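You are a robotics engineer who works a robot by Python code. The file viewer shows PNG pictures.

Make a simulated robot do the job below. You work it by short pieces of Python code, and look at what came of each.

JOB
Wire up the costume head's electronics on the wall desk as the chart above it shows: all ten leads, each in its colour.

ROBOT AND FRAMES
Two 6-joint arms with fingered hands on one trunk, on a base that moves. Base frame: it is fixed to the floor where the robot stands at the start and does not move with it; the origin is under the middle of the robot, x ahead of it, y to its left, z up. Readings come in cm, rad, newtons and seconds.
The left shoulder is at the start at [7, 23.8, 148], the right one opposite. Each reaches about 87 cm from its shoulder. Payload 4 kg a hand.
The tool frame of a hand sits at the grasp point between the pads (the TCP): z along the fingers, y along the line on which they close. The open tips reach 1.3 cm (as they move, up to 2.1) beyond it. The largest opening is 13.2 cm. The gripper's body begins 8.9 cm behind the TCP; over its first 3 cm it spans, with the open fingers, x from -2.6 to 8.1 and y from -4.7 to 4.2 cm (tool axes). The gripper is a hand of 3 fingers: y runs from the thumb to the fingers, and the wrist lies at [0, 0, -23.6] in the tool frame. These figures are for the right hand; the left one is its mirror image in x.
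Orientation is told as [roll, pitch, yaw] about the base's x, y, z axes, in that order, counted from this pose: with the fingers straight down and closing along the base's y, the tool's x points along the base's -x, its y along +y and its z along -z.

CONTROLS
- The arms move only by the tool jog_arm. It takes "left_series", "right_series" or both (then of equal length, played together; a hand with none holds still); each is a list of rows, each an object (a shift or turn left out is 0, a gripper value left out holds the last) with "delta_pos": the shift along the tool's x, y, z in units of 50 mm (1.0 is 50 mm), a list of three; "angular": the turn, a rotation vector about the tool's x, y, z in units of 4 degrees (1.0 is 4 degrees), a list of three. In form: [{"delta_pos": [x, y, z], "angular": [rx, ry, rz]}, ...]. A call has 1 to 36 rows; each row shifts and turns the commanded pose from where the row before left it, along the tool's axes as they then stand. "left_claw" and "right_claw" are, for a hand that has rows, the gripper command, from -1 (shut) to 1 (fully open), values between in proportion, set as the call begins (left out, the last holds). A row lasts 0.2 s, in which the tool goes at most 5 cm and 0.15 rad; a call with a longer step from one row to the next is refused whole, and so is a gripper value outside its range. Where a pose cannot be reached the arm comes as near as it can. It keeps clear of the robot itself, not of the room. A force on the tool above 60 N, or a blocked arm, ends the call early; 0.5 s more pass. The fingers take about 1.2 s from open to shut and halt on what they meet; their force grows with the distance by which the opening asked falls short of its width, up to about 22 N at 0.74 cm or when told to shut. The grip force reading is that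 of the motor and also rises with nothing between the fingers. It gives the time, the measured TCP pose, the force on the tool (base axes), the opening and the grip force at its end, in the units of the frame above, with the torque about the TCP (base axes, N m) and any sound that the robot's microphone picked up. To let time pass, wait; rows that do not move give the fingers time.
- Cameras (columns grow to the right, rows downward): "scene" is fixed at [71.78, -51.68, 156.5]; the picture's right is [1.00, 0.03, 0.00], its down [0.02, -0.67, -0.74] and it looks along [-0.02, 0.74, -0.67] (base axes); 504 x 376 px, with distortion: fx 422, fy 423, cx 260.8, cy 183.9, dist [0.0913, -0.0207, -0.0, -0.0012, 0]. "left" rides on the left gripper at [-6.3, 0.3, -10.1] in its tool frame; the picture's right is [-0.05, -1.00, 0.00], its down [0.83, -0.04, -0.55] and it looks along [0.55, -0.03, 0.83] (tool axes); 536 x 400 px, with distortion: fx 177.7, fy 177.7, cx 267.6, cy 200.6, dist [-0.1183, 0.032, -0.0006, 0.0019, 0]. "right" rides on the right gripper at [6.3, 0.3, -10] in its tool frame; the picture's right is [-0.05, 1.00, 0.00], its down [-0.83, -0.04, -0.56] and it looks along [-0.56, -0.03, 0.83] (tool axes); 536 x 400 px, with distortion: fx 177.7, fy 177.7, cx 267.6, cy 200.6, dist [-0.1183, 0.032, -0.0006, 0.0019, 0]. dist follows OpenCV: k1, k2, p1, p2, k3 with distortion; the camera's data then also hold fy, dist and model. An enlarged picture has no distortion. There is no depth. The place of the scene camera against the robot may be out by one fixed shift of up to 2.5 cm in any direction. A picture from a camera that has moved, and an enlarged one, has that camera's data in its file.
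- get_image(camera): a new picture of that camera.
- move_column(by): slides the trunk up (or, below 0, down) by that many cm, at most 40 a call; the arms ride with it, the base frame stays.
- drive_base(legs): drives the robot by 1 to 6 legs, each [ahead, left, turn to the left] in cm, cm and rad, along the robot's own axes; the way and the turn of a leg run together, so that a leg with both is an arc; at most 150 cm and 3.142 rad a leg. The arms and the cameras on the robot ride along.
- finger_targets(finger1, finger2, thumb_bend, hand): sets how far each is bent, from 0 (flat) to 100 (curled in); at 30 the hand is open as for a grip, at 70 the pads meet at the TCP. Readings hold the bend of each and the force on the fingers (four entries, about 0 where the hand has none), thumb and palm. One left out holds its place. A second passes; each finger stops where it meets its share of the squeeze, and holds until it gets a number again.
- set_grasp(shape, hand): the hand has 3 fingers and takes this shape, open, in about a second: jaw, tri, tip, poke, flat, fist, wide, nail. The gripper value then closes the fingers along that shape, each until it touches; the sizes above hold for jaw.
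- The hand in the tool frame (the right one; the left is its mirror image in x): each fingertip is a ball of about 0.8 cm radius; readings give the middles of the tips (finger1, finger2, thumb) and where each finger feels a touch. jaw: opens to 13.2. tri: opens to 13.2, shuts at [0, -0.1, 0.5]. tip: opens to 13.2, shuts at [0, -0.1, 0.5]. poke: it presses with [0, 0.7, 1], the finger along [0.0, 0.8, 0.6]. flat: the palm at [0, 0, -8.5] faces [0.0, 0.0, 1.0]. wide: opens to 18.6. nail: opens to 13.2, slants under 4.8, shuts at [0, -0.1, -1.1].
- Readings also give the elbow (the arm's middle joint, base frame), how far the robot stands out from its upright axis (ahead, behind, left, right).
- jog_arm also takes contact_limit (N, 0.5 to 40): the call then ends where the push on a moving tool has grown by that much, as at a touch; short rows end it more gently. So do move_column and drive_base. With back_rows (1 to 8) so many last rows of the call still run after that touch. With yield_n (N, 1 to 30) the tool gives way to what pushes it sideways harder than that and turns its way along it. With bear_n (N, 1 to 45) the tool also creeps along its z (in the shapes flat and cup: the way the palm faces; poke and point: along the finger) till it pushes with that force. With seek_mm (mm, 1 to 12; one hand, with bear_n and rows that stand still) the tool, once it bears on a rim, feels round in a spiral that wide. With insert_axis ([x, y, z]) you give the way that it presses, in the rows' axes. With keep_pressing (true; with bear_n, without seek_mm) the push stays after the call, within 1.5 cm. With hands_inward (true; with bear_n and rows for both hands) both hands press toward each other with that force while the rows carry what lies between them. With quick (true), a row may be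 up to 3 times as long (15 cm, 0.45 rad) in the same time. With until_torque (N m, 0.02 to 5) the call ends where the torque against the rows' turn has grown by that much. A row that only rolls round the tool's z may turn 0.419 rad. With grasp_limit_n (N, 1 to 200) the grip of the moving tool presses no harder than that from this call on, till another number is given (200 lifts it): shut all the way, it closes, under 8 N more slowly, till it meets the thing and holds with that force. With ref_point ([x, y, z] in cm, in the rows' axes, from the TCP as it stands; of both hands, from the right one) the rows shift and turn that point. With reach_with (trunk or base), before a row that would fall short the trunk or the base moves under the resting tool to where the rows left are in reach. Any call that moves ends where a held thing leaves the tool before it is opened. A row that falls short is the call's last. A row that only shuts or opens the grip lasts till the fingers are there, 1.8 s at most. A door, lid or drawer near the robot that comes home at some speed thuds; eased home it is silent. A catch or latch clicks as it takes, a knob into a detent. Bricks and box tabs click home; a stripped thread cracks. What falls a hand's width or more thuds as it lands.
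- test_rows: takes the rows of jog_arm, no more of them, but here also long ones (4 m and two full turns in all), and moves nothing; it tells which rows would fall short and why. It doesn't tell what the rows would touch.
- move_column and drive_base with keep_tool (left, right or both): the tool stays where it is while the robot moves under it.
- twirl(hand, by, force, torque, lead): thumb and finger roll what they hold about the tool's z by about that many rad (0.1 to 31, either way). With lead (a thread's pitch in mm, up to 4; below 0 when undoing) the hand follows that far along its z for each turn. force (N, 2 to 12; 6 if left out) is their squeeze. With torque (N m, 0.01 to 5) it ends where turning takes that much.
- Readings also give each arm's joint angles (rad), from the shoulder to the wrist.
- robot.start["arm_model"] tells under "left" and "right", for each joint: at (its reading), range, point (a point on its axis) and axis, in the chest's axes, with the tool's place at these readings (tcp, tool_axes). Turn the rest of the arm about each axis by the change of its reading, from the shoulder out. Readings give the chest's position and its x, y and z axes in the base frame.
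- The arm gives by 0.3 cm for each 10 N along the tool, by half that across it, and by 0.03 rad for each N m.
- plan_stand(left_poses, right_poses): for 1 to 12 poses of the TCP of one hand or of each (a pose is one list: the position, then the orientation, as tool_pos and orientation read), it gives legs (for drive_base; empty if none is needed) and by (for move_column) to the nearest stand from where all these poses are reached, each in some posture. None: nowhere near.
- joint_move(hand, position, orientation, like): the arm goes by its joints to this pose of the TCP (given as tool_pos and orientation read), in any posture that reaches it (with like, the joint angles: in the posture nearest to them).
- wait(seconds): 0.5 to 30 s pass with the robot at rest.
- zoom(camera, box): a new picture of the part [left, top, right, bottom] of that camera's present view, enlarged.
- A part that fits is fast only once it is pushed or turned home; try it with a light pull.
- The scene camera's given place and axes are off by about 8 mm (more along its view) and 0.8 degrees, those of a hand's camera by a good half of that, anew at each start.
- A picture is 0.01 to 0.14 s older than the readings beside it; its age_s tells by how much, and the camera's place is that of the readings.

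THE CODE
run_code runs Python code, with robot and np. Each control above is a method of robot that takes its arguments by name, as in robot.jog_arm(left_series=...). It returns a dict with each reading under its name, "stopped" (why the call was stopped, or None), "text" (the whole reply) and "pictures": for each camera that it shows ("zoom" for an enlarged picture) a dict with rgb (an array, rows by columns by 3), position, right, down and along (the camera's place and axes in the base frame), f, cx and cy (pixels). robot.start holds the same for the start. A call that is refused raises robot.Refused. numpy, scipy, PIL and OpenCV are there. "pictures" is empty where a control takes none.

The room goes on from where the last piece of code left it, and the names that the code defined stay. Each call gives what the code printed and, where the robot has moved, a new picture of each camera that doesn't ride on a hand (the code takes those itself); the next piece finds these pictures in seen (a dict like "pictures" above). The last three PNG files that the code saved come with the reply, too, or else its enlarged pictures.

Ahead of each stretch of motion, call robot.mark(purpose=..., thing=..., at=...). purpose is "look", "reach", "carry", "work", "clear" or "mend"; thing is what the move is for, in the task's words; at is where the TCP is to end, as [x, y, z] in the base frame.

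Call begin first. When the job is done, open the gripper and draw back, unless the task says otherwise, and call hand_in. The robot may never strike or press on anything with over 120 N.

Request:
begin()

```text
The code runs in /workdir/runs/start0.
time: 0.0
left_tool_pos: [38.71, 37.91, 110.55]
left_orientation: [0.0, 0.001, -0.001]
left_force: [0.5, -0.3, -0.1]
left_torque: [0.03, -0.02, 0.01]
left_grip_width: 13.18
left_gripper_force: 0.2
left_shape: jaw
left_bend: [30.0, 30.0, 30.0]
left_finger forces: [0.0, 0.0, 0.0, 0.1, 0.0, 0.0]
left_fingertips: [[-1.22, 7.43, 0.58], [1.21, 7.42, 0.55], [0.03, -7.52, 0.44]]
left_joint angles: [-0.03, 0.834, 0.0, 2.091, 0.892, -1.883, 1.969]
left_elbow: [9.07, 47.64, 126.45]
right_tool_pos: [43.31, -23.74, 103.06]
right_orientation: [-0.001, 0.001, 0.0]
right_force: [0.4, -1.0, 0.0]
right_torque: [-0.03, -0.02, -0.02]
right_grip_width: 13.19
right_gripper_force: 0.1
right_shape: jaw
right_bend: [30.0, 30.0, 30.0]
right_finger forces: [0.0, 0.1, 0.0, 0.0, 0.0, 0.0]
right_fingertips: [[1.11, 7.39, 0.51], [-1.13, 7.48, 0.51], [0.04, -7.54, 0.42]]
right_joint angles: [0.099, 0.0, 0.0, 1.902, 0.0, -2.002, -1.571]
right_elbow: [12.96, -23.82, 116.23]
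trunk travel left (down, up): [-92.5, 1.5]
robot x, y, heading: [-0.14, -0.16, -0.003]
stands out: [47.4, 23.5, 55.5, 32.3]
chest position: [0.21, 0.2, 148.01]
chest axes: [[1.0, 0.0, -0.0018], [0.0, 1.0, -0.0008], [0.0018, 0.0008, 1.0]]
at 0 s; pictures: scene
```

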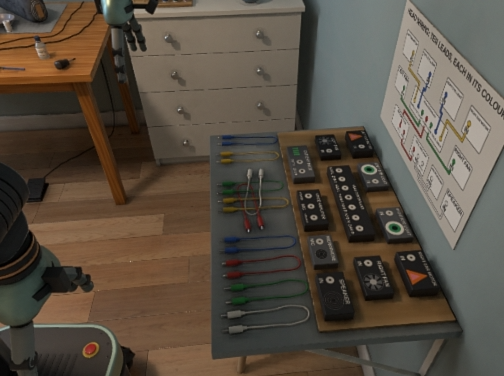

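```python
from PIL import Image
import os, json
print(robot.start.keys())
print(robot.start["arm_model"])
def save(p,name):
    Image.fromarray(np.asarray(p['rgb']).astype(np.uint8)).save(name)
r=robot.zoom(camera="scene",box=[370,0,504,250]); save(r['pictures']['zoom'],'a.png'); print({k:v for k,v in r['pictures']['zoom'].items() if k!='rgb'}, r['pictures']['zoom']['rgb'].shape)
r=robot.zoom(camera="scene",box=[200,120,460,360]); save(r['pictures']['zoom'],'b.png')
r=robot.get_image(camera="right"); save(r['pictures']['right'],'c.png')
print(r['text'])
```

```text
dict_keys(['stopped', 'text', 'time', 'left_tool_pos', 'left_orientation', 'left_force', 'left_torque', 'left_grip_width', 'left_gripper_force', 'left_shape', 'left_bend', 'left_finger forces', 'left_fingertips', 'left_joint angles', 'left_elbow', 'right_tool_pos', 'right_orientation', 'right_force', 'right_torque', 'right_grip_width', 'right_gripper_force', 'right_shape', 'right_bend', 'right_finger forces', 'right_fingertips', 'right_joint angles', 'right_elbow', 'trunk travel left (down, up)', 'robot x, y, heading', 'stands out', 'chest position', 'chest axes', 'pictures', 'arm_model'])
{'left': {'at': [-0.02932, 0.83374, 0.0, 2.0916, 0.89151, -1.88408, 1.96838], 'range': [[-1.15192, 2.96706], [-0.40143, 2.56563], [0.0, 0.0], [0.03491, 2.51327], [-2.86234, 2.86234], [-2.00713, 2.00713], [-3.00197, 3.00197]], 'point': [[6.74, 16.67, 0.07], [6.74, 23.65, 0.07], [6.56, 30.78, -6.38], [9.13, 47.4, -21.52], [19.42, 45.61, -20.18], [38.22, 37.7, -13.53], [38.23, 37.7, -19.03]], 'axis': [[0.0, -1.0, -0.0008], [0.9996, 0.0, -0.0276], [0.0, 0.0, 0.0], [-0.0204, -0.6715, -0.7407], [-0.8763, 0.3687, -0.3101], [-0.3873, -0.922, -0.0017], [-0.0025, -0.0008, 1.0]], 'slides': [False, False, False, False, False, False, False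], 'tcp': [38.28, 37.71, -37.16], 'tool_axes': [[-1.0, 0.0001, -0.0025], [0.0001, 1.0, 0.0008], [0.0025, 0.0008, -1.0]]}, 'right': {'at': [0.09948, 0.0, 0.0, 1.90293, 0.0, -2.00172, -1.5708], 'range': [[-1.15192, 2.96706], [-0.40143, 2.56563], [0.0, 0.0], [0.03491, 2.51327], [-2.86234, 2.86234], [-2.00713, 2.00713], [-3.00197, 3.00197]], 'point': [[6.74, -16.9, 0.04], [6.74, -23.88, 0.04], [7.71, -23.88, -9.53], [12.95, -23.86, -31.55], [23.37, -23.86, -30.02], [42.84, -23.87, -21.01], [42.85, -23.86, -26.51]], 'axis': [[0.0, -1.0, -0.0008], [-0.9949, 0.0001, -0.1012], [0.0, 0.0, 0.0], [0.0, -1.0, -0.0007], [0.9075, -0.0003, 0.4201], [0.0, -1.0, -0.0007], [0.0027, 0.0007, -1.0]], 'slides': [False, False, False, False, False, False, False], 'tcp': [42.9, -23.85, -44.65], 'tool_axes': [[-1.0, 0.0, -0.0027], [0.0, 1.0, 0.0007], [0.0027, 0.0007, -1.0]]}}
{'position': array([ 71.78, -51.68, 156.5 ]), 'right': array([0.9997, 0.0258, 0.    ]), 'down': array([ 0.0174, -0.6733, -0.7392]), 'along': array([-0.0191,  0.7389, -0.6735]), 'f': 647.9, 'cx': 112.5, 'cy': 275.8, 'age_s': 0.112} (376, 504, 3)
taken
at 0 s; pictures: a.png, b.png, c.png
```

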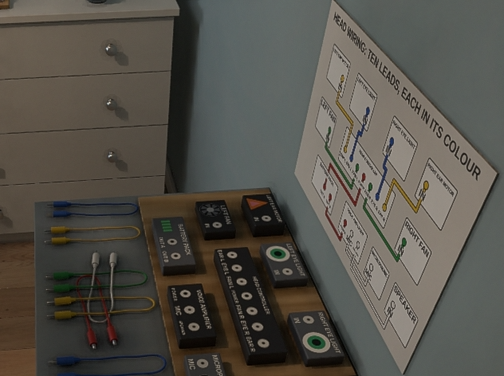

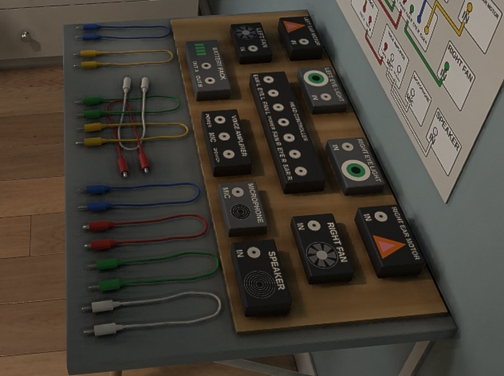

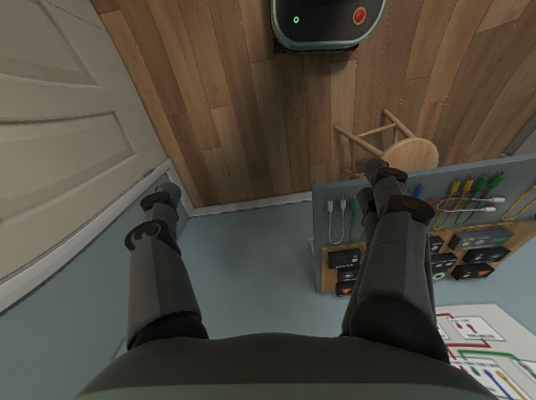

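```python
import cv2
def zoom(cam,box,name=None,scale=2):
    r=robot.zoom(camera=cam,box=box); p=r['pictures']['zoom']
    if name:
        im=Image.fromarray(np.asarray(p['rgb']).astype(np.uint8)); im=im.resize((int(im.width*scale),int(im.height*scale)),Image.LANCZOS); im.save(name)
    return p
pc1=zoom("scene",[375,10,504,130],'a.png')
pc2=zoom("scene",[375,110,504,250],'b.png')
r=robot.get_image(camera="left"); save(r['pictures']['left'],'c.png')
print({k:v for k,v in r['pictures']['left'].items() if k!='rgb'})
print({k:v for k,v in robot.start['pictures']['scene'].items() if k!='rgb'})
```

```text
{'position': array([ 44.82,  38.25, 120.61]), 'right': array([ 5.230e-02, -9.987e-01,  6.000e-04]), 'down': array([-0.8295, -0.0431,  0.5568]), 'along': array([-0.556 , -0.0297, -0.8306]), 'f': 177.7, 'cx': 267.6, 'cy': 200.6, 'fy': 177.7, 'dist': array([-0.1183,  0.032 , -0.0006,  0.0019,  0.    ]), 'model': 'radial', 'age_s': 0.024}
{'position': array([ 71.78, -51.68, 156.5 ]), 'right': array([0.9997, 0.0258, 0.    ]), 'down': array([ 0.0174, -0.6733, -0.7392]), 'along': array([-0.0191,  0.7389, -0.6735]), 'f': 422.0, 'cx': 260.8, 'cy': 183.9, 'fy': 423.0, 'dist': array([ 0.0913, -0.0207, -0.    , -0.0012,  0.    ]), 'model': 'radial', 'age_s': 0.112}
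at 0 s; pictures: a.png, b.png, c.png
```

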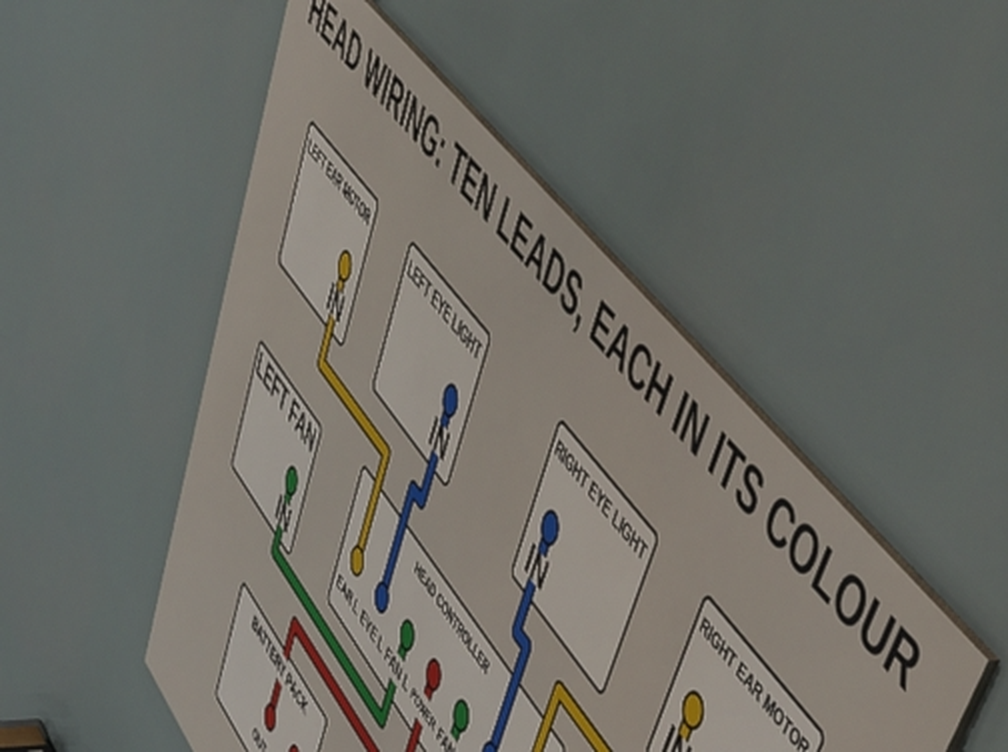

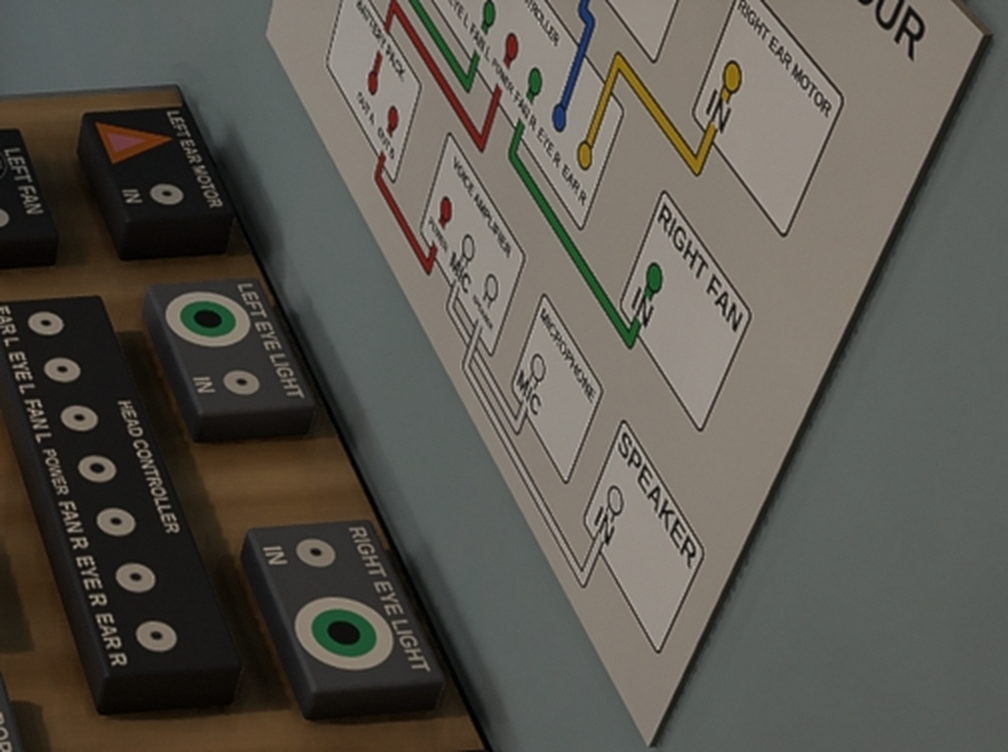

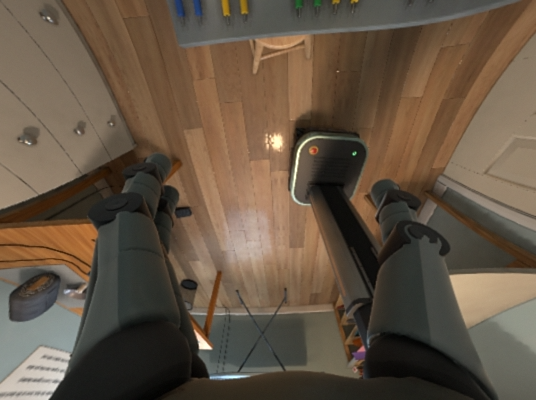

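```python
pl1=zoom("scene",[205,125,315,207],'a.png')
pl2=zoom("scene",[205,165,315,247],'b.png')
pl3=zoom("scene",[205,230,345,340],'c.png')
```

```text
at 0 s; pictures: a.png, b.png, c.png
```

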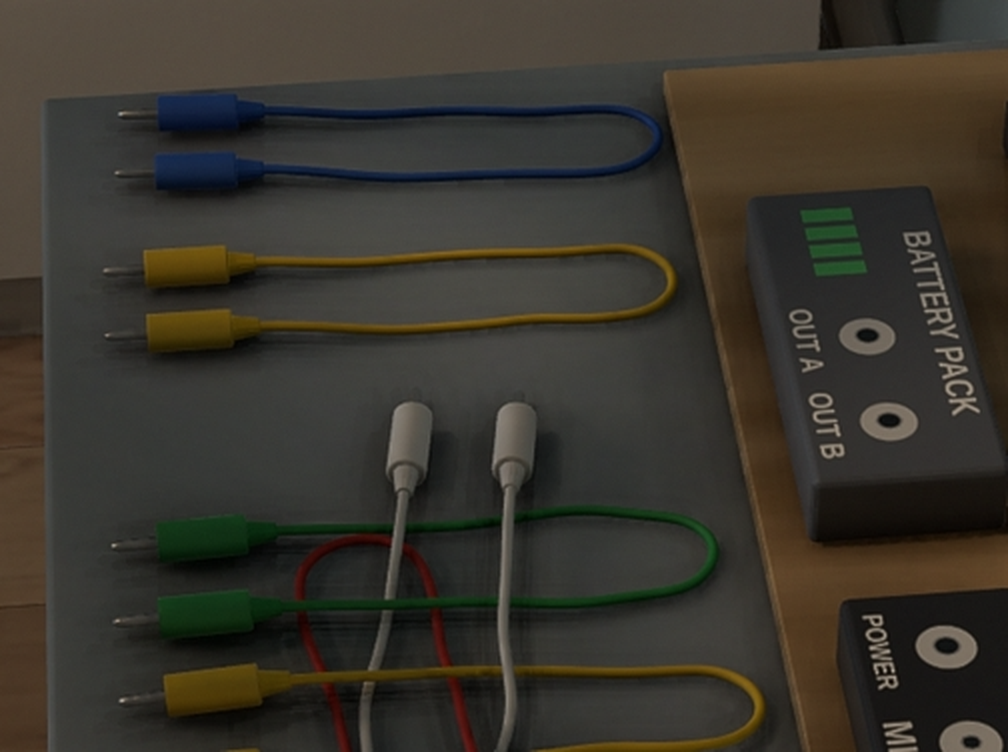

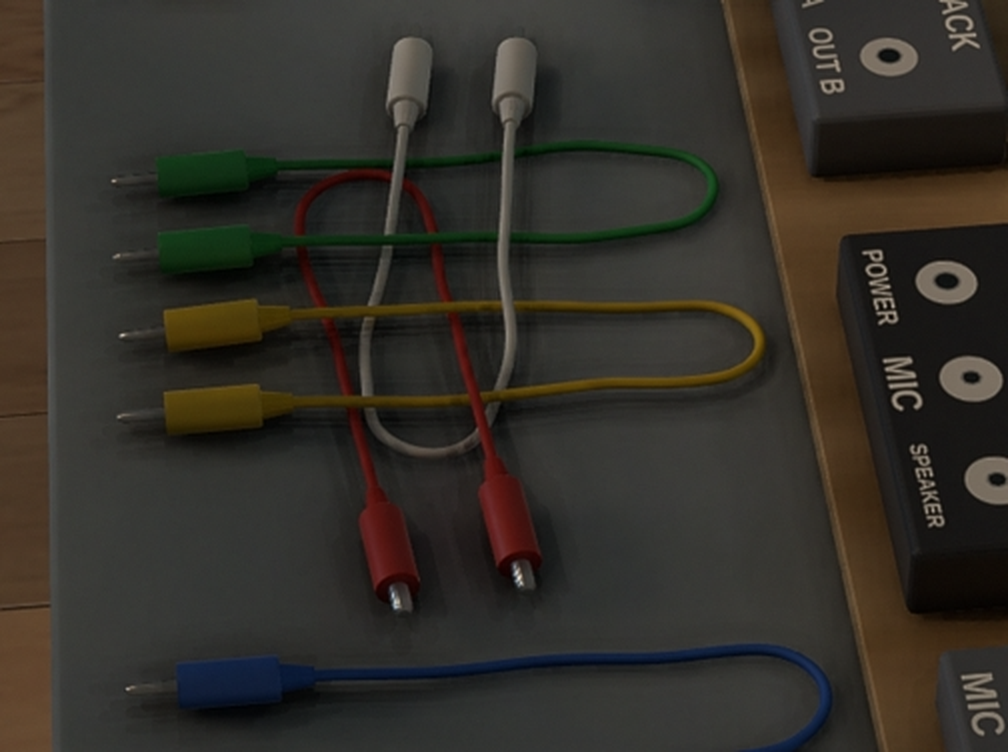

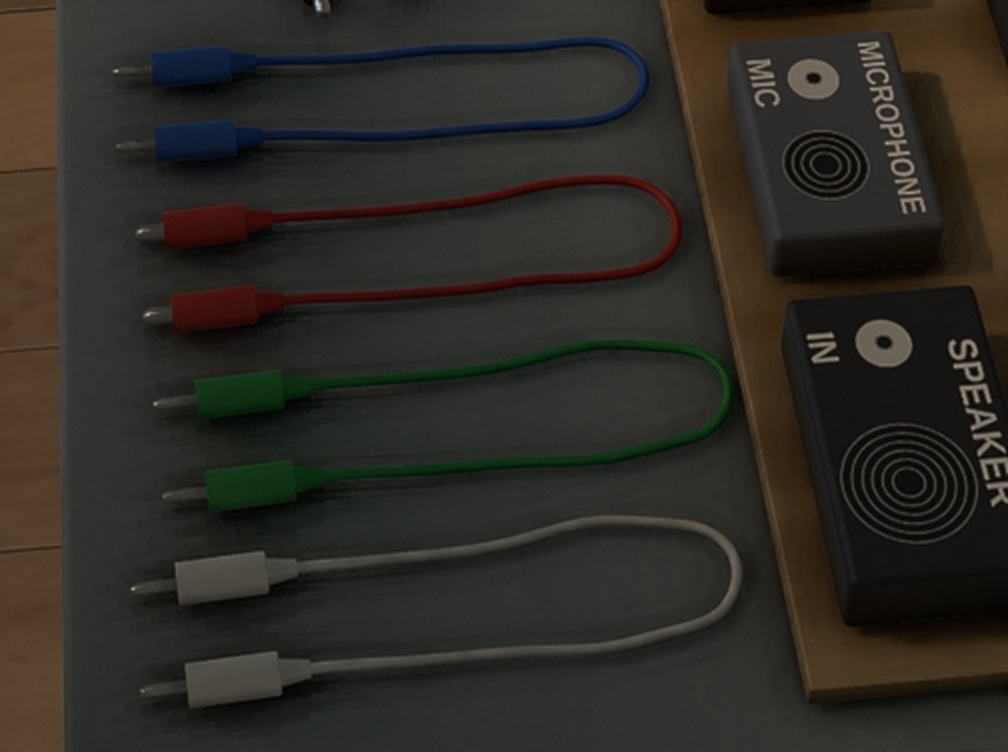

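```python
pm1=zoom("scene",[280,125,420,235],'a.png')
pm2=zoom("scene",[295,220,450,335],'b.png')
pr1=zoom("right",[300,120,536,310],'c.png')
```

```text
at 0 s; pictures: a.png, b.png, c.png
```

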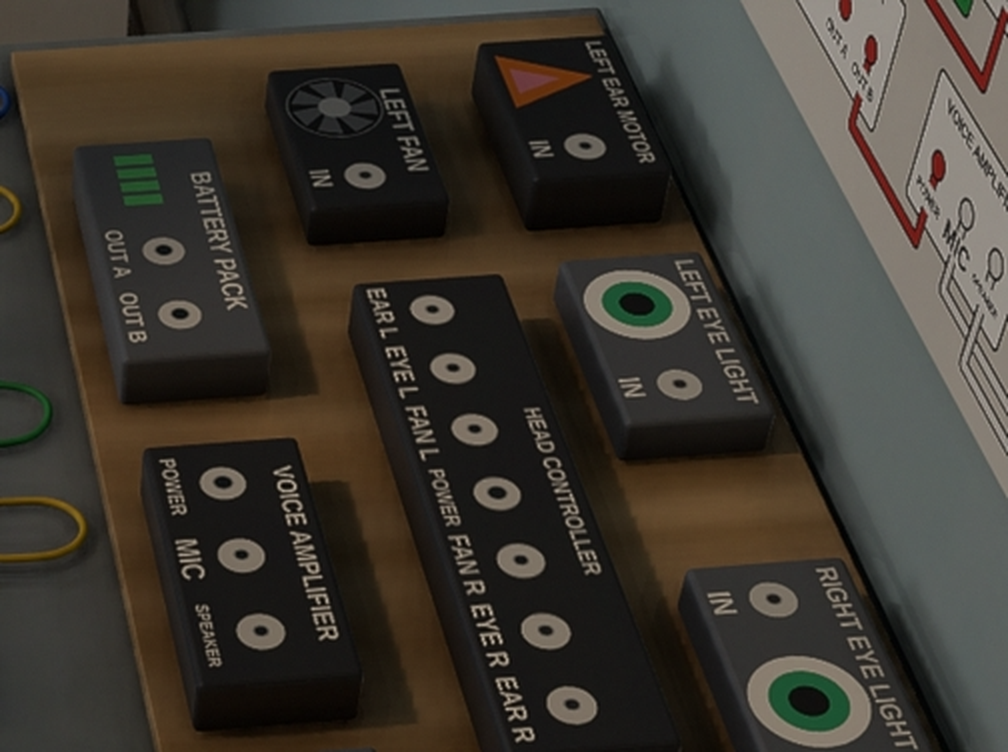

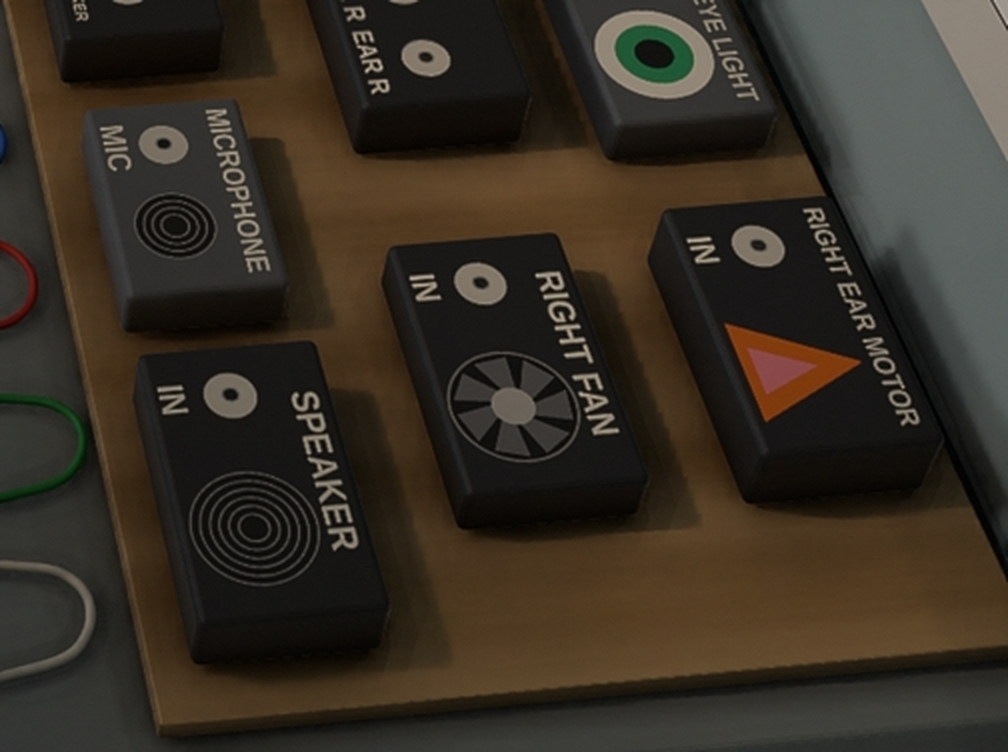

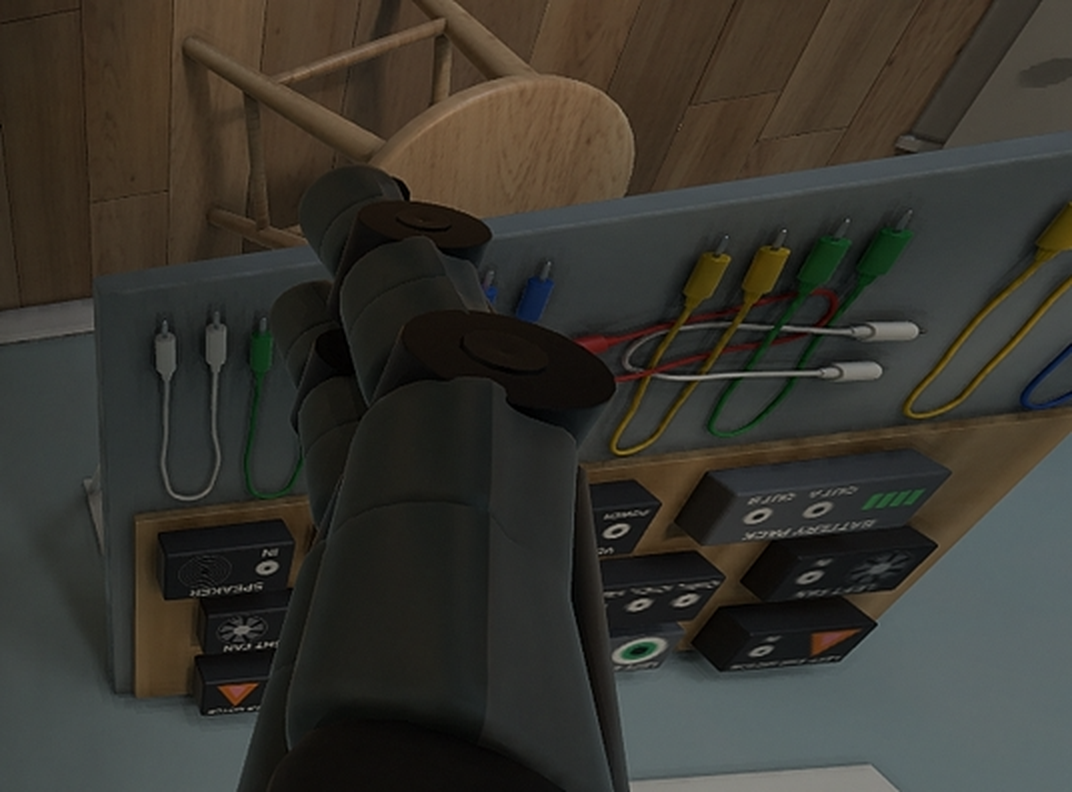

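```python
def ray(p,u,v,scale=1):
    # u,v in picture px (scale: of an enlarged saved copy)
    u=(u+0.5)/scale-0.5; v=(v+0.5)/scale-0.5
    fx=p['f']; fy=p.get('fy',fx)
    if 'dist' in p and p['dist'] is not None:
        K=np.array([[fx,0,p['cx']],[0,fy,p['cy']],[0,0,1.]])
        xy=cv2.undistortPointsIter(np.array([[[u,v]]],float),K,np.array(p['dist'],float),None,None,(cv2.TERM_CRITERIA_COUNT|cv2.TERM_CRITERIA_EPS,100,1e-9))[0,0]
    else:
        xy=np.array([(u-p['cx'])/fx,(v-p['cy'])/fy])
    d=np.array(p['along'])+xy[0]*np.array(p['right'])+xy[1]*np.array(p['down'])
    return np.array(p['position'],float),d/np.linalg.norm(d)
def proj(p,X):
    X=np.atleast_2d(np.array(X,float))-np.array(p['position'])
    c=np.stack([X@np.array(p['right']),X@np.array(p['down']),X@np.array(p['along'])],-1)
    x=c[:,0]/c[:,2]; y=c[:,1]/c[:,2]
    if 'dist' in p and p['dist'] is not None:
        k1,k2,p1,p2,k3=p['dist']; r2=x*x+y*y; f=1+k1*r2+k2*r2*r2+k3*r2**3
        x,y=x*f+2*p1*x*y+p2*(r2+2*x*x), y*f+p1*(r2+2*y*y)+2*p2*x*y
    return np.stack([p['f']*x+p['cx'],p.get('fy',p['f'])*y+p['cy']],-1)
def tri(rays):
    A=np.zeros((3,3));b=np.zeros(3)
    for o,d in rays:
        M=np.eye(3)-np.outer(d,d);A+=M;b+=M@o
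    X=np.linalg.solve(A,b)
    return X,[round(float(np.linalg.norm(np.cross(X-o,d))),2) for o,d in rays]
def onz(r,z):
    o,d=r; return o+d*(z-o[2])/d[2]
np.set_printoptions(precision=2,suppress=True,linewidth=160)
for n,a,b in [('outA',ray(pm1,163,250,2),ray(pr1,818,509,2)),('outB',ray(pm1,180,314,2),ray(pr1,757,517,2)),('ampP',ray(pm1,222,483,2),ray(pr1,616,531,2)),
  ('lfan',ray(pm1,365,176,2),ray(pr1,810,577,2)),('lear',ray(pm1,585,146,2),ray(pr1,762,651,2)),('earL',ray(pm1,431,309,2),ray(pr1,686,600,2)),('spk',ray(pm2,230,395,2),ray(pr1,267,567,2)),
  ('board corner',ray(pm2,160,725,2),ray(pr1,136,516,2)),('white tip',ray(pl3,141,692,2),ray(pr1,165,320,2)),('green tip',ray(pl2,112,181,2),ray(pr1,910,211,2)),('ytip',ray(pl2,118,416,2),ray(pr1,725,237,2))]:
    print(n,*tri([a,b]))
S0=robot.start['pictures']['scene']
```

```text
outA [80.81 44.19 77.62] [0.48, 0.48]
outB [81.32 39.77 77.8 ] [0.5, 0.5]
ampP [82.45 29.63 77.81] [0.52, 0.52]
lfan [89.99 49.98 77.28] [0.5, 0.5]
lear [99.71 51.15 78.19] [0.54, 0.54]
earL [91.71 40.06 78.  ] [0.54, 0.54]
spk [85.51  2.97 77.92] [0.57, 0.57]
board corner [82.63 -7.24 74.61] [0.64, 0.64]
white tip [62.63 -7.84 74.83] [0.55, 0.55]
green tip [57.07 37.52 74.2 ] [0.35, 0.35]
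ytip [58.3  27.09 74.28] [0.44, 0.44]
at 0 s; pictures: none, as the robot has not moved
```

```python
def ortho(pics,xr,yr,z,res=12,name=None,grid=5,gain=1.5):
    # top view, x up, y to the left
    xs=np.arange(xr[1],xr[0],-1/res); ys=np.arange(yr[1],yr[0],-1/res)
    XX,YY=np.meshgrid(xs,ys,indexing='ij')
    P=np.stack([XX.ravel(),YY.ravel(),np.full(XX.size,z)],-1)
    out=np.zeros(XX.shape+(3,),np.float32)
    for p in pics:
        uv=proj(p,P).reshape(XX.shape+(2,)).astype(np.float32)
        im=np.asarray(p['rgb']).astype(np.float32)
        w=cv2.remap(im,uv[...,0],uv[...,1],cv2.INTER_CUBIC)
        m=(uv[...,0]>1)&(uv[...,0]<im.shape[1]-2)&(uv[...,1]>1)&(uv[...,1]<im.shape[0]-2)
        out[m]=w[m]
    out=np.clip(out*gain,0,255).astype(np.uint8).copy()
    if grid:
        for x in np.arange(np.ceil(xr[0]/grid)*grid,xr[1],grid):
            r=int(round((xr[1]-x)*res)); cv2.line(out,(0,r),(12,r),(255,255,0),1); cv2.putText(out,'%g'%x,(14,r+4),0,0.4,(255,255,0),1)
            for y in np.arange(np.ceil(yr[0]/grid)*grid,yr[1],grid):
                c=int(round((yr[1]-y)*res)); cv2.drawMarker(out,(c,r),(255,0,255),cv2.MARKER_CROSS,5,1)
        for y in np.arange(np.ceil(yr[0]/grid)*grid,yr[1],grid):
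            c=int(round((yr[1]-y)*res)); cv2.putText(out,'%g'%y,(c-8,12),0,0.4,(255,255,0),1)
    if name: Image.fromarray(out).save(name)
    return out
ortho([S0,pm1,pm2,pl1,pl2,pl3],(50,110),(-16,68),74.8,14,'a.png')
# chart
c0=onz(ray(S0,458,334),74); c1=onz(ray(S0,362,127),74); print(c0,c1)
dirw=(c1-c0)/np.linalg.norm(c1-c0); nw=np.array([dirw[1],-dirw[0],0]); print(dirw,nw)
ss=np.arange(85,0,-1/13); zs=np.arange(135,80,-1/13)
ZZ,SS=np.meshgrid(zs,ss,indexing='ij')
P=c0[None]+SS.ravel()[:,None]*dirw[None]; P[:,2]=ZZ.ravel()
out=np.zeros(ZZ.shape+(3,),np.float32)
pc3=zoom("scene",[380,60,490,190])
for p in [S0,pc1,pc2,pc3]:
    uv=proj(p,P).reshape(ZZ.shape+(2,)).astype(np.float32); im=np.asarray(p['rgb']).astype(np.float32)
    w=cv2.remap(im,uv[...,0],uv[...,1],cv2.INTER_CUBIC); m=(uv[...,0]>1)&(uv[...,0]<im.shape[1]-2)&(uv[...,1]>1)&(uv[...,1]<im.shape[0]-2); out[m]=w[m]
Image.fromarray(np.clip(out*1.5,0,255).astype(np.uint8)).save('b.png')
pr0=robot.get_image(camera='right')['pictures']['right']; pL0=robot.get_image(camera='left')['pictures']['left']
a=ortho([pr0],(-30,110),(-60,80),0,4,None,10); b=ortho([pL0],(-30,110),(-60,80),0,4,None,10)
Image.fromarray(np.hstack([a,b])).save('c.png')
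```

```text
[111.06  -5.69  74.  ] [102.92  68.2   74.  ]
[-0.11  0.99 -0.  ] [0.99 0.11 0.  ]
at 0 s; pictures: a.png, b.png, c.png
```

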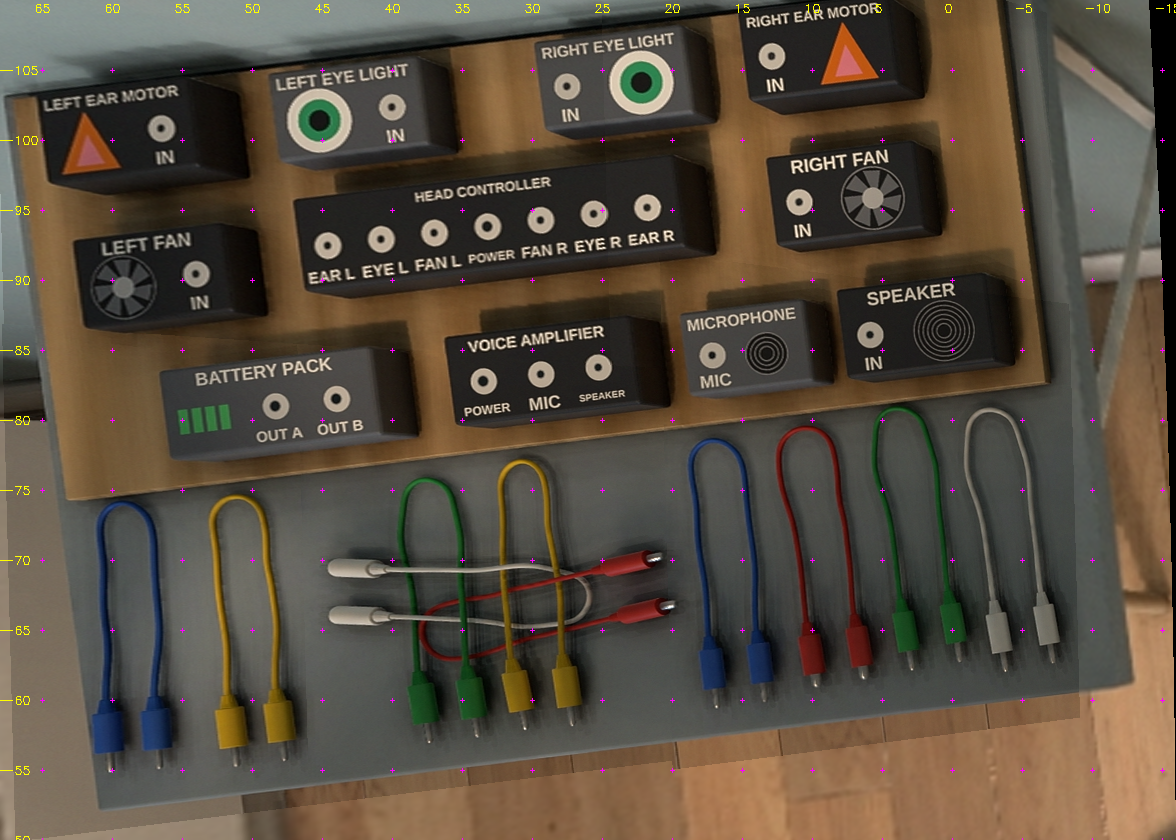

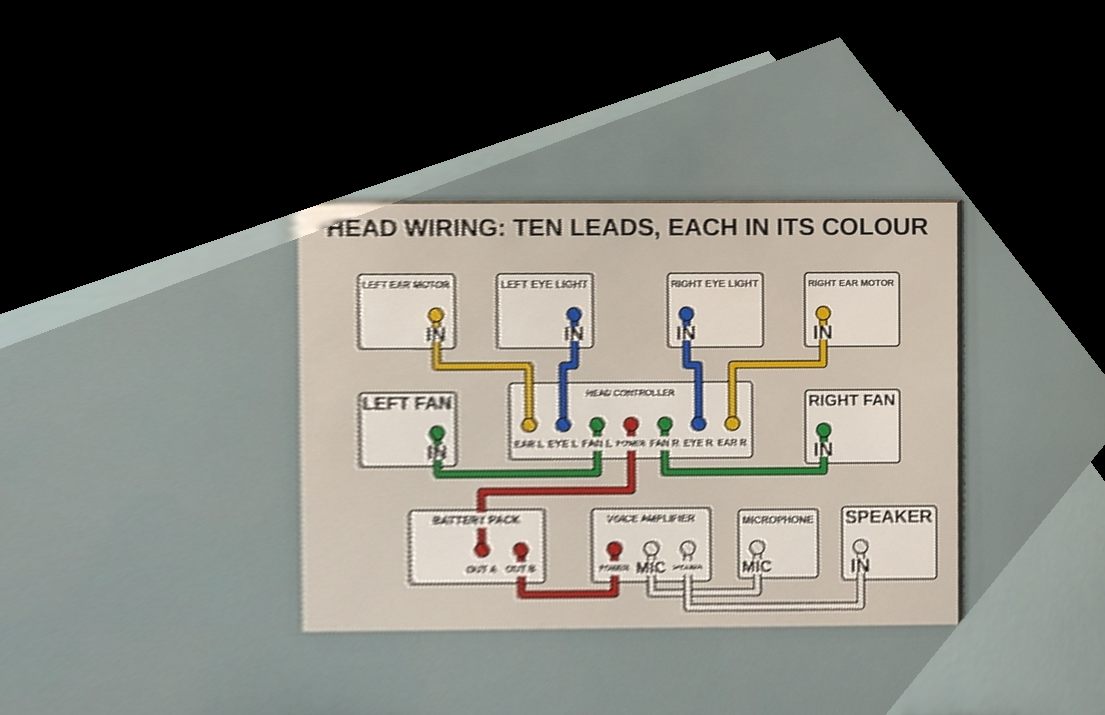

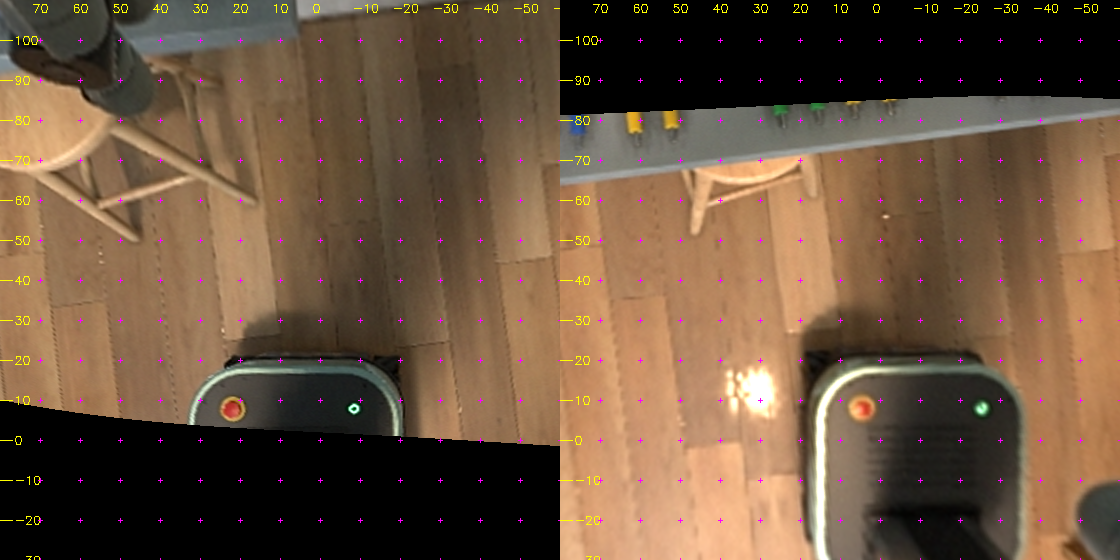

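```python
from scipy.spatial.transform import Rotation as Rot
from scipy.optimize import least_squares
AM=robot.start['arm_model']
R0=np.array([[-1,0,0],[0,1,0],[0,0,-1.]])
def rpy2R(o): return Rot.from_euler('xyz',o).as_matrix()@R0
def R2rpy(R): return Rot.from_matrix(R@R0.T).as_euler('xyz')
def rodr(a,t):
    a=np.array(a,float); n=np.linalg.norm(a)
    if n<1e-9: return np.eye(3)
    a=a/n; K=np.array([[0,-a[2],a[1]],[a[2],0,-a[0]],[-a[1],a[0],0]]); return np.eye(3)+np.sin(t)*K+(1-np.cos(t))*K@K
def fk(h,q,full=False):
    m=AM[h]; R=np.eye(3); t=np.zeros(3); pts=[]
    for i in range(7):
        p=np.array(m['point'][i]); pts.append(R@p+t)
        Ri=rodr(m['axis'][i],q[i]-m['at'][i])
        t=t+R@(p-Ri@p); R=R@Ri
    P=R@np.array(m['tcp'])+t; RR=R@np.array(m['tool_axes']).T
    return (P,RR,pts) if full else (P,RR)
IDX=[0,1,3,4,5,6]
def ik(h,P,R,q0):
    rg=np.array(AM[h]['range'])[IDX]
    def f(x):
        q=np.zeros(7); q[IDX]=x; p,r=fk(h,q)
        return np.r_[p-P,20*Rot.from_matrix(r@R.T).as_rotvec()]
    x0=np.clip(np.array(q0)[IDX],rg[:,0]+1e-3,rg[:,1]-1e-3)
    s=least_squares(f,x0,bounds=(rg[:,0],rg[:,1]),xtol=1e-5,ftol=1e-6,max_nfev=40)
    q=np.zeros(7); q[IDX]=s.x
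    return q,np.linalg.norm(s.fun),np.min(np.minimum(s.x-rg[:,0],rg[:,1]-s.x))
for h in ['left','right']:
    q=np.zeros(7); P,R,pts=fk(h,q,True); print(h,P,R,np.array(pts))
# sockets from the scene zooms
sp={'OUTA':(pm1,163,250),'OUTB':(pm1,180,314),'AMPP':(pm1,222,483),'AMPM':(pm1,241,555),'AMPS':(pm1,260,631),'LFAN':(pm1,365,176),'LEAR':(pm1,585,146),'LEYE':(pm1,679,384),'REYE':(pm1,773,599),
'EARL':(pm1,431,309),'EYEL':(pm1,452,368),'FANL':(pm1,474,429),'POW':(pm1,497,493),'FANR':(pm1,520,560),'EYER':(pm1,545,631),'EARR':(pm1,571,705),'MIC':(pm2,163,144),'SPK':(pm2,230,395),'RFAN':(pm2,480,283),'REAR':(pm2,758,245)}
SK={k:onz(ray(p,u,v,2),77.8) for k,(p,u,v) in sp.items()}
for k,v in SK.items(): print(k,v)
```

```text
left [  6.86  23.72 -87.15] [[ 0.  1.  0.]
 [ 1. -0.  0.]
 [ 0.  0. -1.]] [[  6.74  16.67   0.07]
 [  6.74  23.65   0.07]
 [  6.75  23.66  -9.55]
 [  9.78  23.68 -31.97]
 [  6.79  23.69 -42.07]
 [  6.83  23.71 -63.52]
 [  6.84  23.71 -69.02]]
right [  6.89 -23.82 -87.21] [[-0.  1.  0.]
 [ 1.  0.  0.]
 [ 0.  0. -1.]] [[  6.74 -16.9    0.04]
 [  6.74 -23.88   0.04]
 [  6.76 -23.88  -9.58]
 [  9.78 -23.86 -32.01]
 [  6.81 -23.85 -42.12]
 [  6.85 -23.84 -63.57]
 [  6.86 -23.83 -69.07]]
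OUTA [80.66 44.69 77.8 ]
OUTB [81.19 40.49 77.8 ]
AMPP [82.37 30.36 77.8 ]
AMPM [82.86 26.42 77.8 ]
AMPS [83.32 22.47 77.8 ]
LFAN [89.78 50.07 77.8 ]
LEAR [99.8 52.5 77.8]
LEYE [101.24  36.64  77.8 ]
REYE [102.67  24.61  77.8 ]
EARL [91.69 41.09 77.8 ]
EYEL [92.14 37.39 77.8 ]
FANL [92.6  33.73 77.8 ]
POW [93.05 30.08 77.8 ]
FANR [93.46 26.43 77.8 ]
EYER [93.89 22.74 77.8 ]
EARR [94.32 19.1  77.8 ]
MIC [84.17 14.61 77.8 ]
SPK [85.58  3.75 77.8 ]
RFAN [94.71  8.63 77.8 ]
REAR [104.76  10.54  77.8 ]
at 0 s; pictures: none, as the robot has not moved
```

```python
TH=0.119
def Rz(a): return rodr([0,0,1],a)
def grip_R(h,psi,tilt):
    # psi: heading of hand ("forward" direction); tilt: angle of the fingers from straight down toward forward (rad; negative = back toward robot)
    base=R0 if h=='left' else Rz(np.pi)@R0
    return Rz(psi)@rodr([0,1,0],-tilt)@base
O=SK['POW'].copy(); O[2]=0
def D2B(u,v,z=0): return O+Rz(TH)@np.array([u,v,z])
def B2D(P): return Rz(-TH)@(np.array(P)-O)
for k,v in SK.items(): print(k,B2D(v))
PL={'bL1':(58,60.3),'bL2':(58.2,56.8),'yL1':(58.2,51.4),'yL2':(58.6,48),'gC1':(60.2,37.8),'gC2':(60.4,34.4),'yC1':(60.7,31),'yC2':(61,27.5),'bR1':(62.5,17.2),'bR2':(62.9,13.7),'rR1':(63.7,10),'rR2':(64.1,6.7),'gR1':(65.2,3.3),'gR2':(65.7,0),'wR1':(65,-3.4),'wR2':(65.6,-6.7)}
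for k,v in PL.items(): print(k,B2D([*v,74.8]))
def test(h,Pd,psi,tilt,ub,vb,zc):
    P=np.array(Pd)-np.array([ub,vb,zc]); R=grip_R(h,psi,tilt)
    q0=[0.5,0.2,0,1.2,0,-1.0*(1 if tilt<0.3 else 0.3),1.57]
    q,e,m=ik(h,P,R,q0); return q,e,m
for al in [30,40]:
  a=np.radians(al)
  for zc in [115,120,125,130,135]:
    s=''
    for Pd,t in [((-31,27,75),-a),((-31,5,75),-a),((-31,5,82),-a),((9,21,80),np.pi/2-a),((9,6,80),np.pi/2-a),((9,6,85),np.pi/2-a),((0,4,80),np.pi/2-a),((-10,4,80),np.pi/2-a)]:
        q,e,m=test('left',Pd,0,t,-68,0,zc); s+=' | %.1f %.2f'%(e,m)
    print(al,zc,s)
```

```text
OUTA [-10.57  15.98  77.8 ]
OUTB [-10.53  11.75  77.8 ]
AMPP [-10.57   1.55  77.8 ]
AMPM [-10.55  -2.42  77.8 ]
AMPS [-10.56  -6.4   77.8 ]
LFAN [-0.87 20.24 77.8 ]
LEAR [ 9.37 21.47 77.8 ]
LEYE [ 8.91  5.55 77.8 ]
REYE [ 8.91 -6.57 77.8 ]
EARL [-0.04 11.09 77.8 ]
EYEL [-0.03  7.37 77.8 ]
FANL [-0.01  3.69 77.8 ]
POW [ 0.   0.  77.8]
FANR [-0.03 -3.67 77.8 ]
EYER [-0.03 -7.38 77.8 ]
EARR [ -0.04 -11.06  77.8 ]
MIC [-10.65 -14.3   77.8 ]
SPK [-10.54 -25.25  77.8 ]
RFAN [ -0.89 -21.49  77.8 ]
REAR [  9.32 -20.79  77.8 ]
bL1 [-31.21  34.17  74.8 ]
bL2 [-31.43  30.67  74.8 ]
yL1 [-32.07  25.31  74.8 ]
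yL2 [-32.08  21.89  74.8 ]
gC1 [-31.7   11.57  74.8 ]
gC2 [-31.9    8.17  74.8 ]
yC1 [-32.01   4.76  74.8 ]
yC2 [-32.13   1.25  74.8 ]
bR1 [-31.86  -9.16  74.8 ]
bR2 [-31.88 -12.68  74.8 ]
rR1 [-31.52 -16.45  74.8 ]
rR2 [-31.52 -19.77  74.8 ]
gR1 [-30.83 -23.28  74.8 ]
gR2 [-30.72 -26.62  74.8 ]
wR1 [-31.82 -29.91  74.8 ]
wR2 [-31.62 -33.26  74.8 ]
30 115  | 9.0 0.00 | 10.7 0.00 | 15.5 0.00 | 0.0 0.34 | 0.0 0.04 | 0.0 0.01 | 3.6 0.00 | 6.6 0.00
30 120  | 7.8 0.00 | 6.8 0.00 | 12.2 0.00 | 0.0 0.35 | 0.0 0.07 | 0.0 0.04 | 2.4 0.00 | 5.5 0.00
30 125  | 5.0 0.00 | 2.7 0.00 | 8.4 0.00 | 0.0 0.35 | 0.0 0.10 | 0.0 0.07 | 1.0 0.00 | 4.2 0.00
30 130  | 1.1 0.00 | 0.0 0.01 | 4.4 0.00 | 0.0 0.36 | 1.3 0.00 | 0.0 0.10 | 0.0 0.02 | 2.6 0.00
30 135  | 0.0 0.13 | 0.0 0.06 | 0.1 0.00 | 2.1 0.15 | 4.3 0.00 | 1.3 0.00 | 0.2 0.00 | 0.8 0.00
40 115  | 11.5 0.00 | 6.6 0.00 | 17.6 0.00 | 0.0 0.34 | 0.0 0.05 | 0.0 0.03 | 3.3 0.00 | 6.6 0.00
40 120  | 10.4 0.00 | 5.1 0.00 | 7.5 0.00 | 0.0 0.35 | 0.0 0.08 | 0.0 0.05 | 2.3 0.00 | 5.7 0.00
40 125  | 5.2 0.00 | 2.8 0.00 | 5.7 0.00 | 0.0 0.35 | 0.0 0.10 | 0.0 0.08 | 1.1 0.00 | 4.5 0.00
40 130  | 1.8 0.00 | 0.0 0.05 | 3.9 0.00 | 0.0 0.36 | 1.2 0.13 | 0.0 0.10 | 0.0 0.01 | 3.1 0.00
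40 135  | 0.0 0.14 | 0.5 0.11 | 0.6 0.00 | 1.8 0.15 | 4.0 0.15 | 1.2 0.13 | 0.0 0.06 | 1.4 0.00
at 0 s; pictures: none, as the robot has not moved
```

```python
pa=zoom('left',[230,10,390,130+60],'a.png')
pb=zoom('right',[260,0,440,180],'b.png')
```

```text
at 0 s; pictures: a.png, b.png
```

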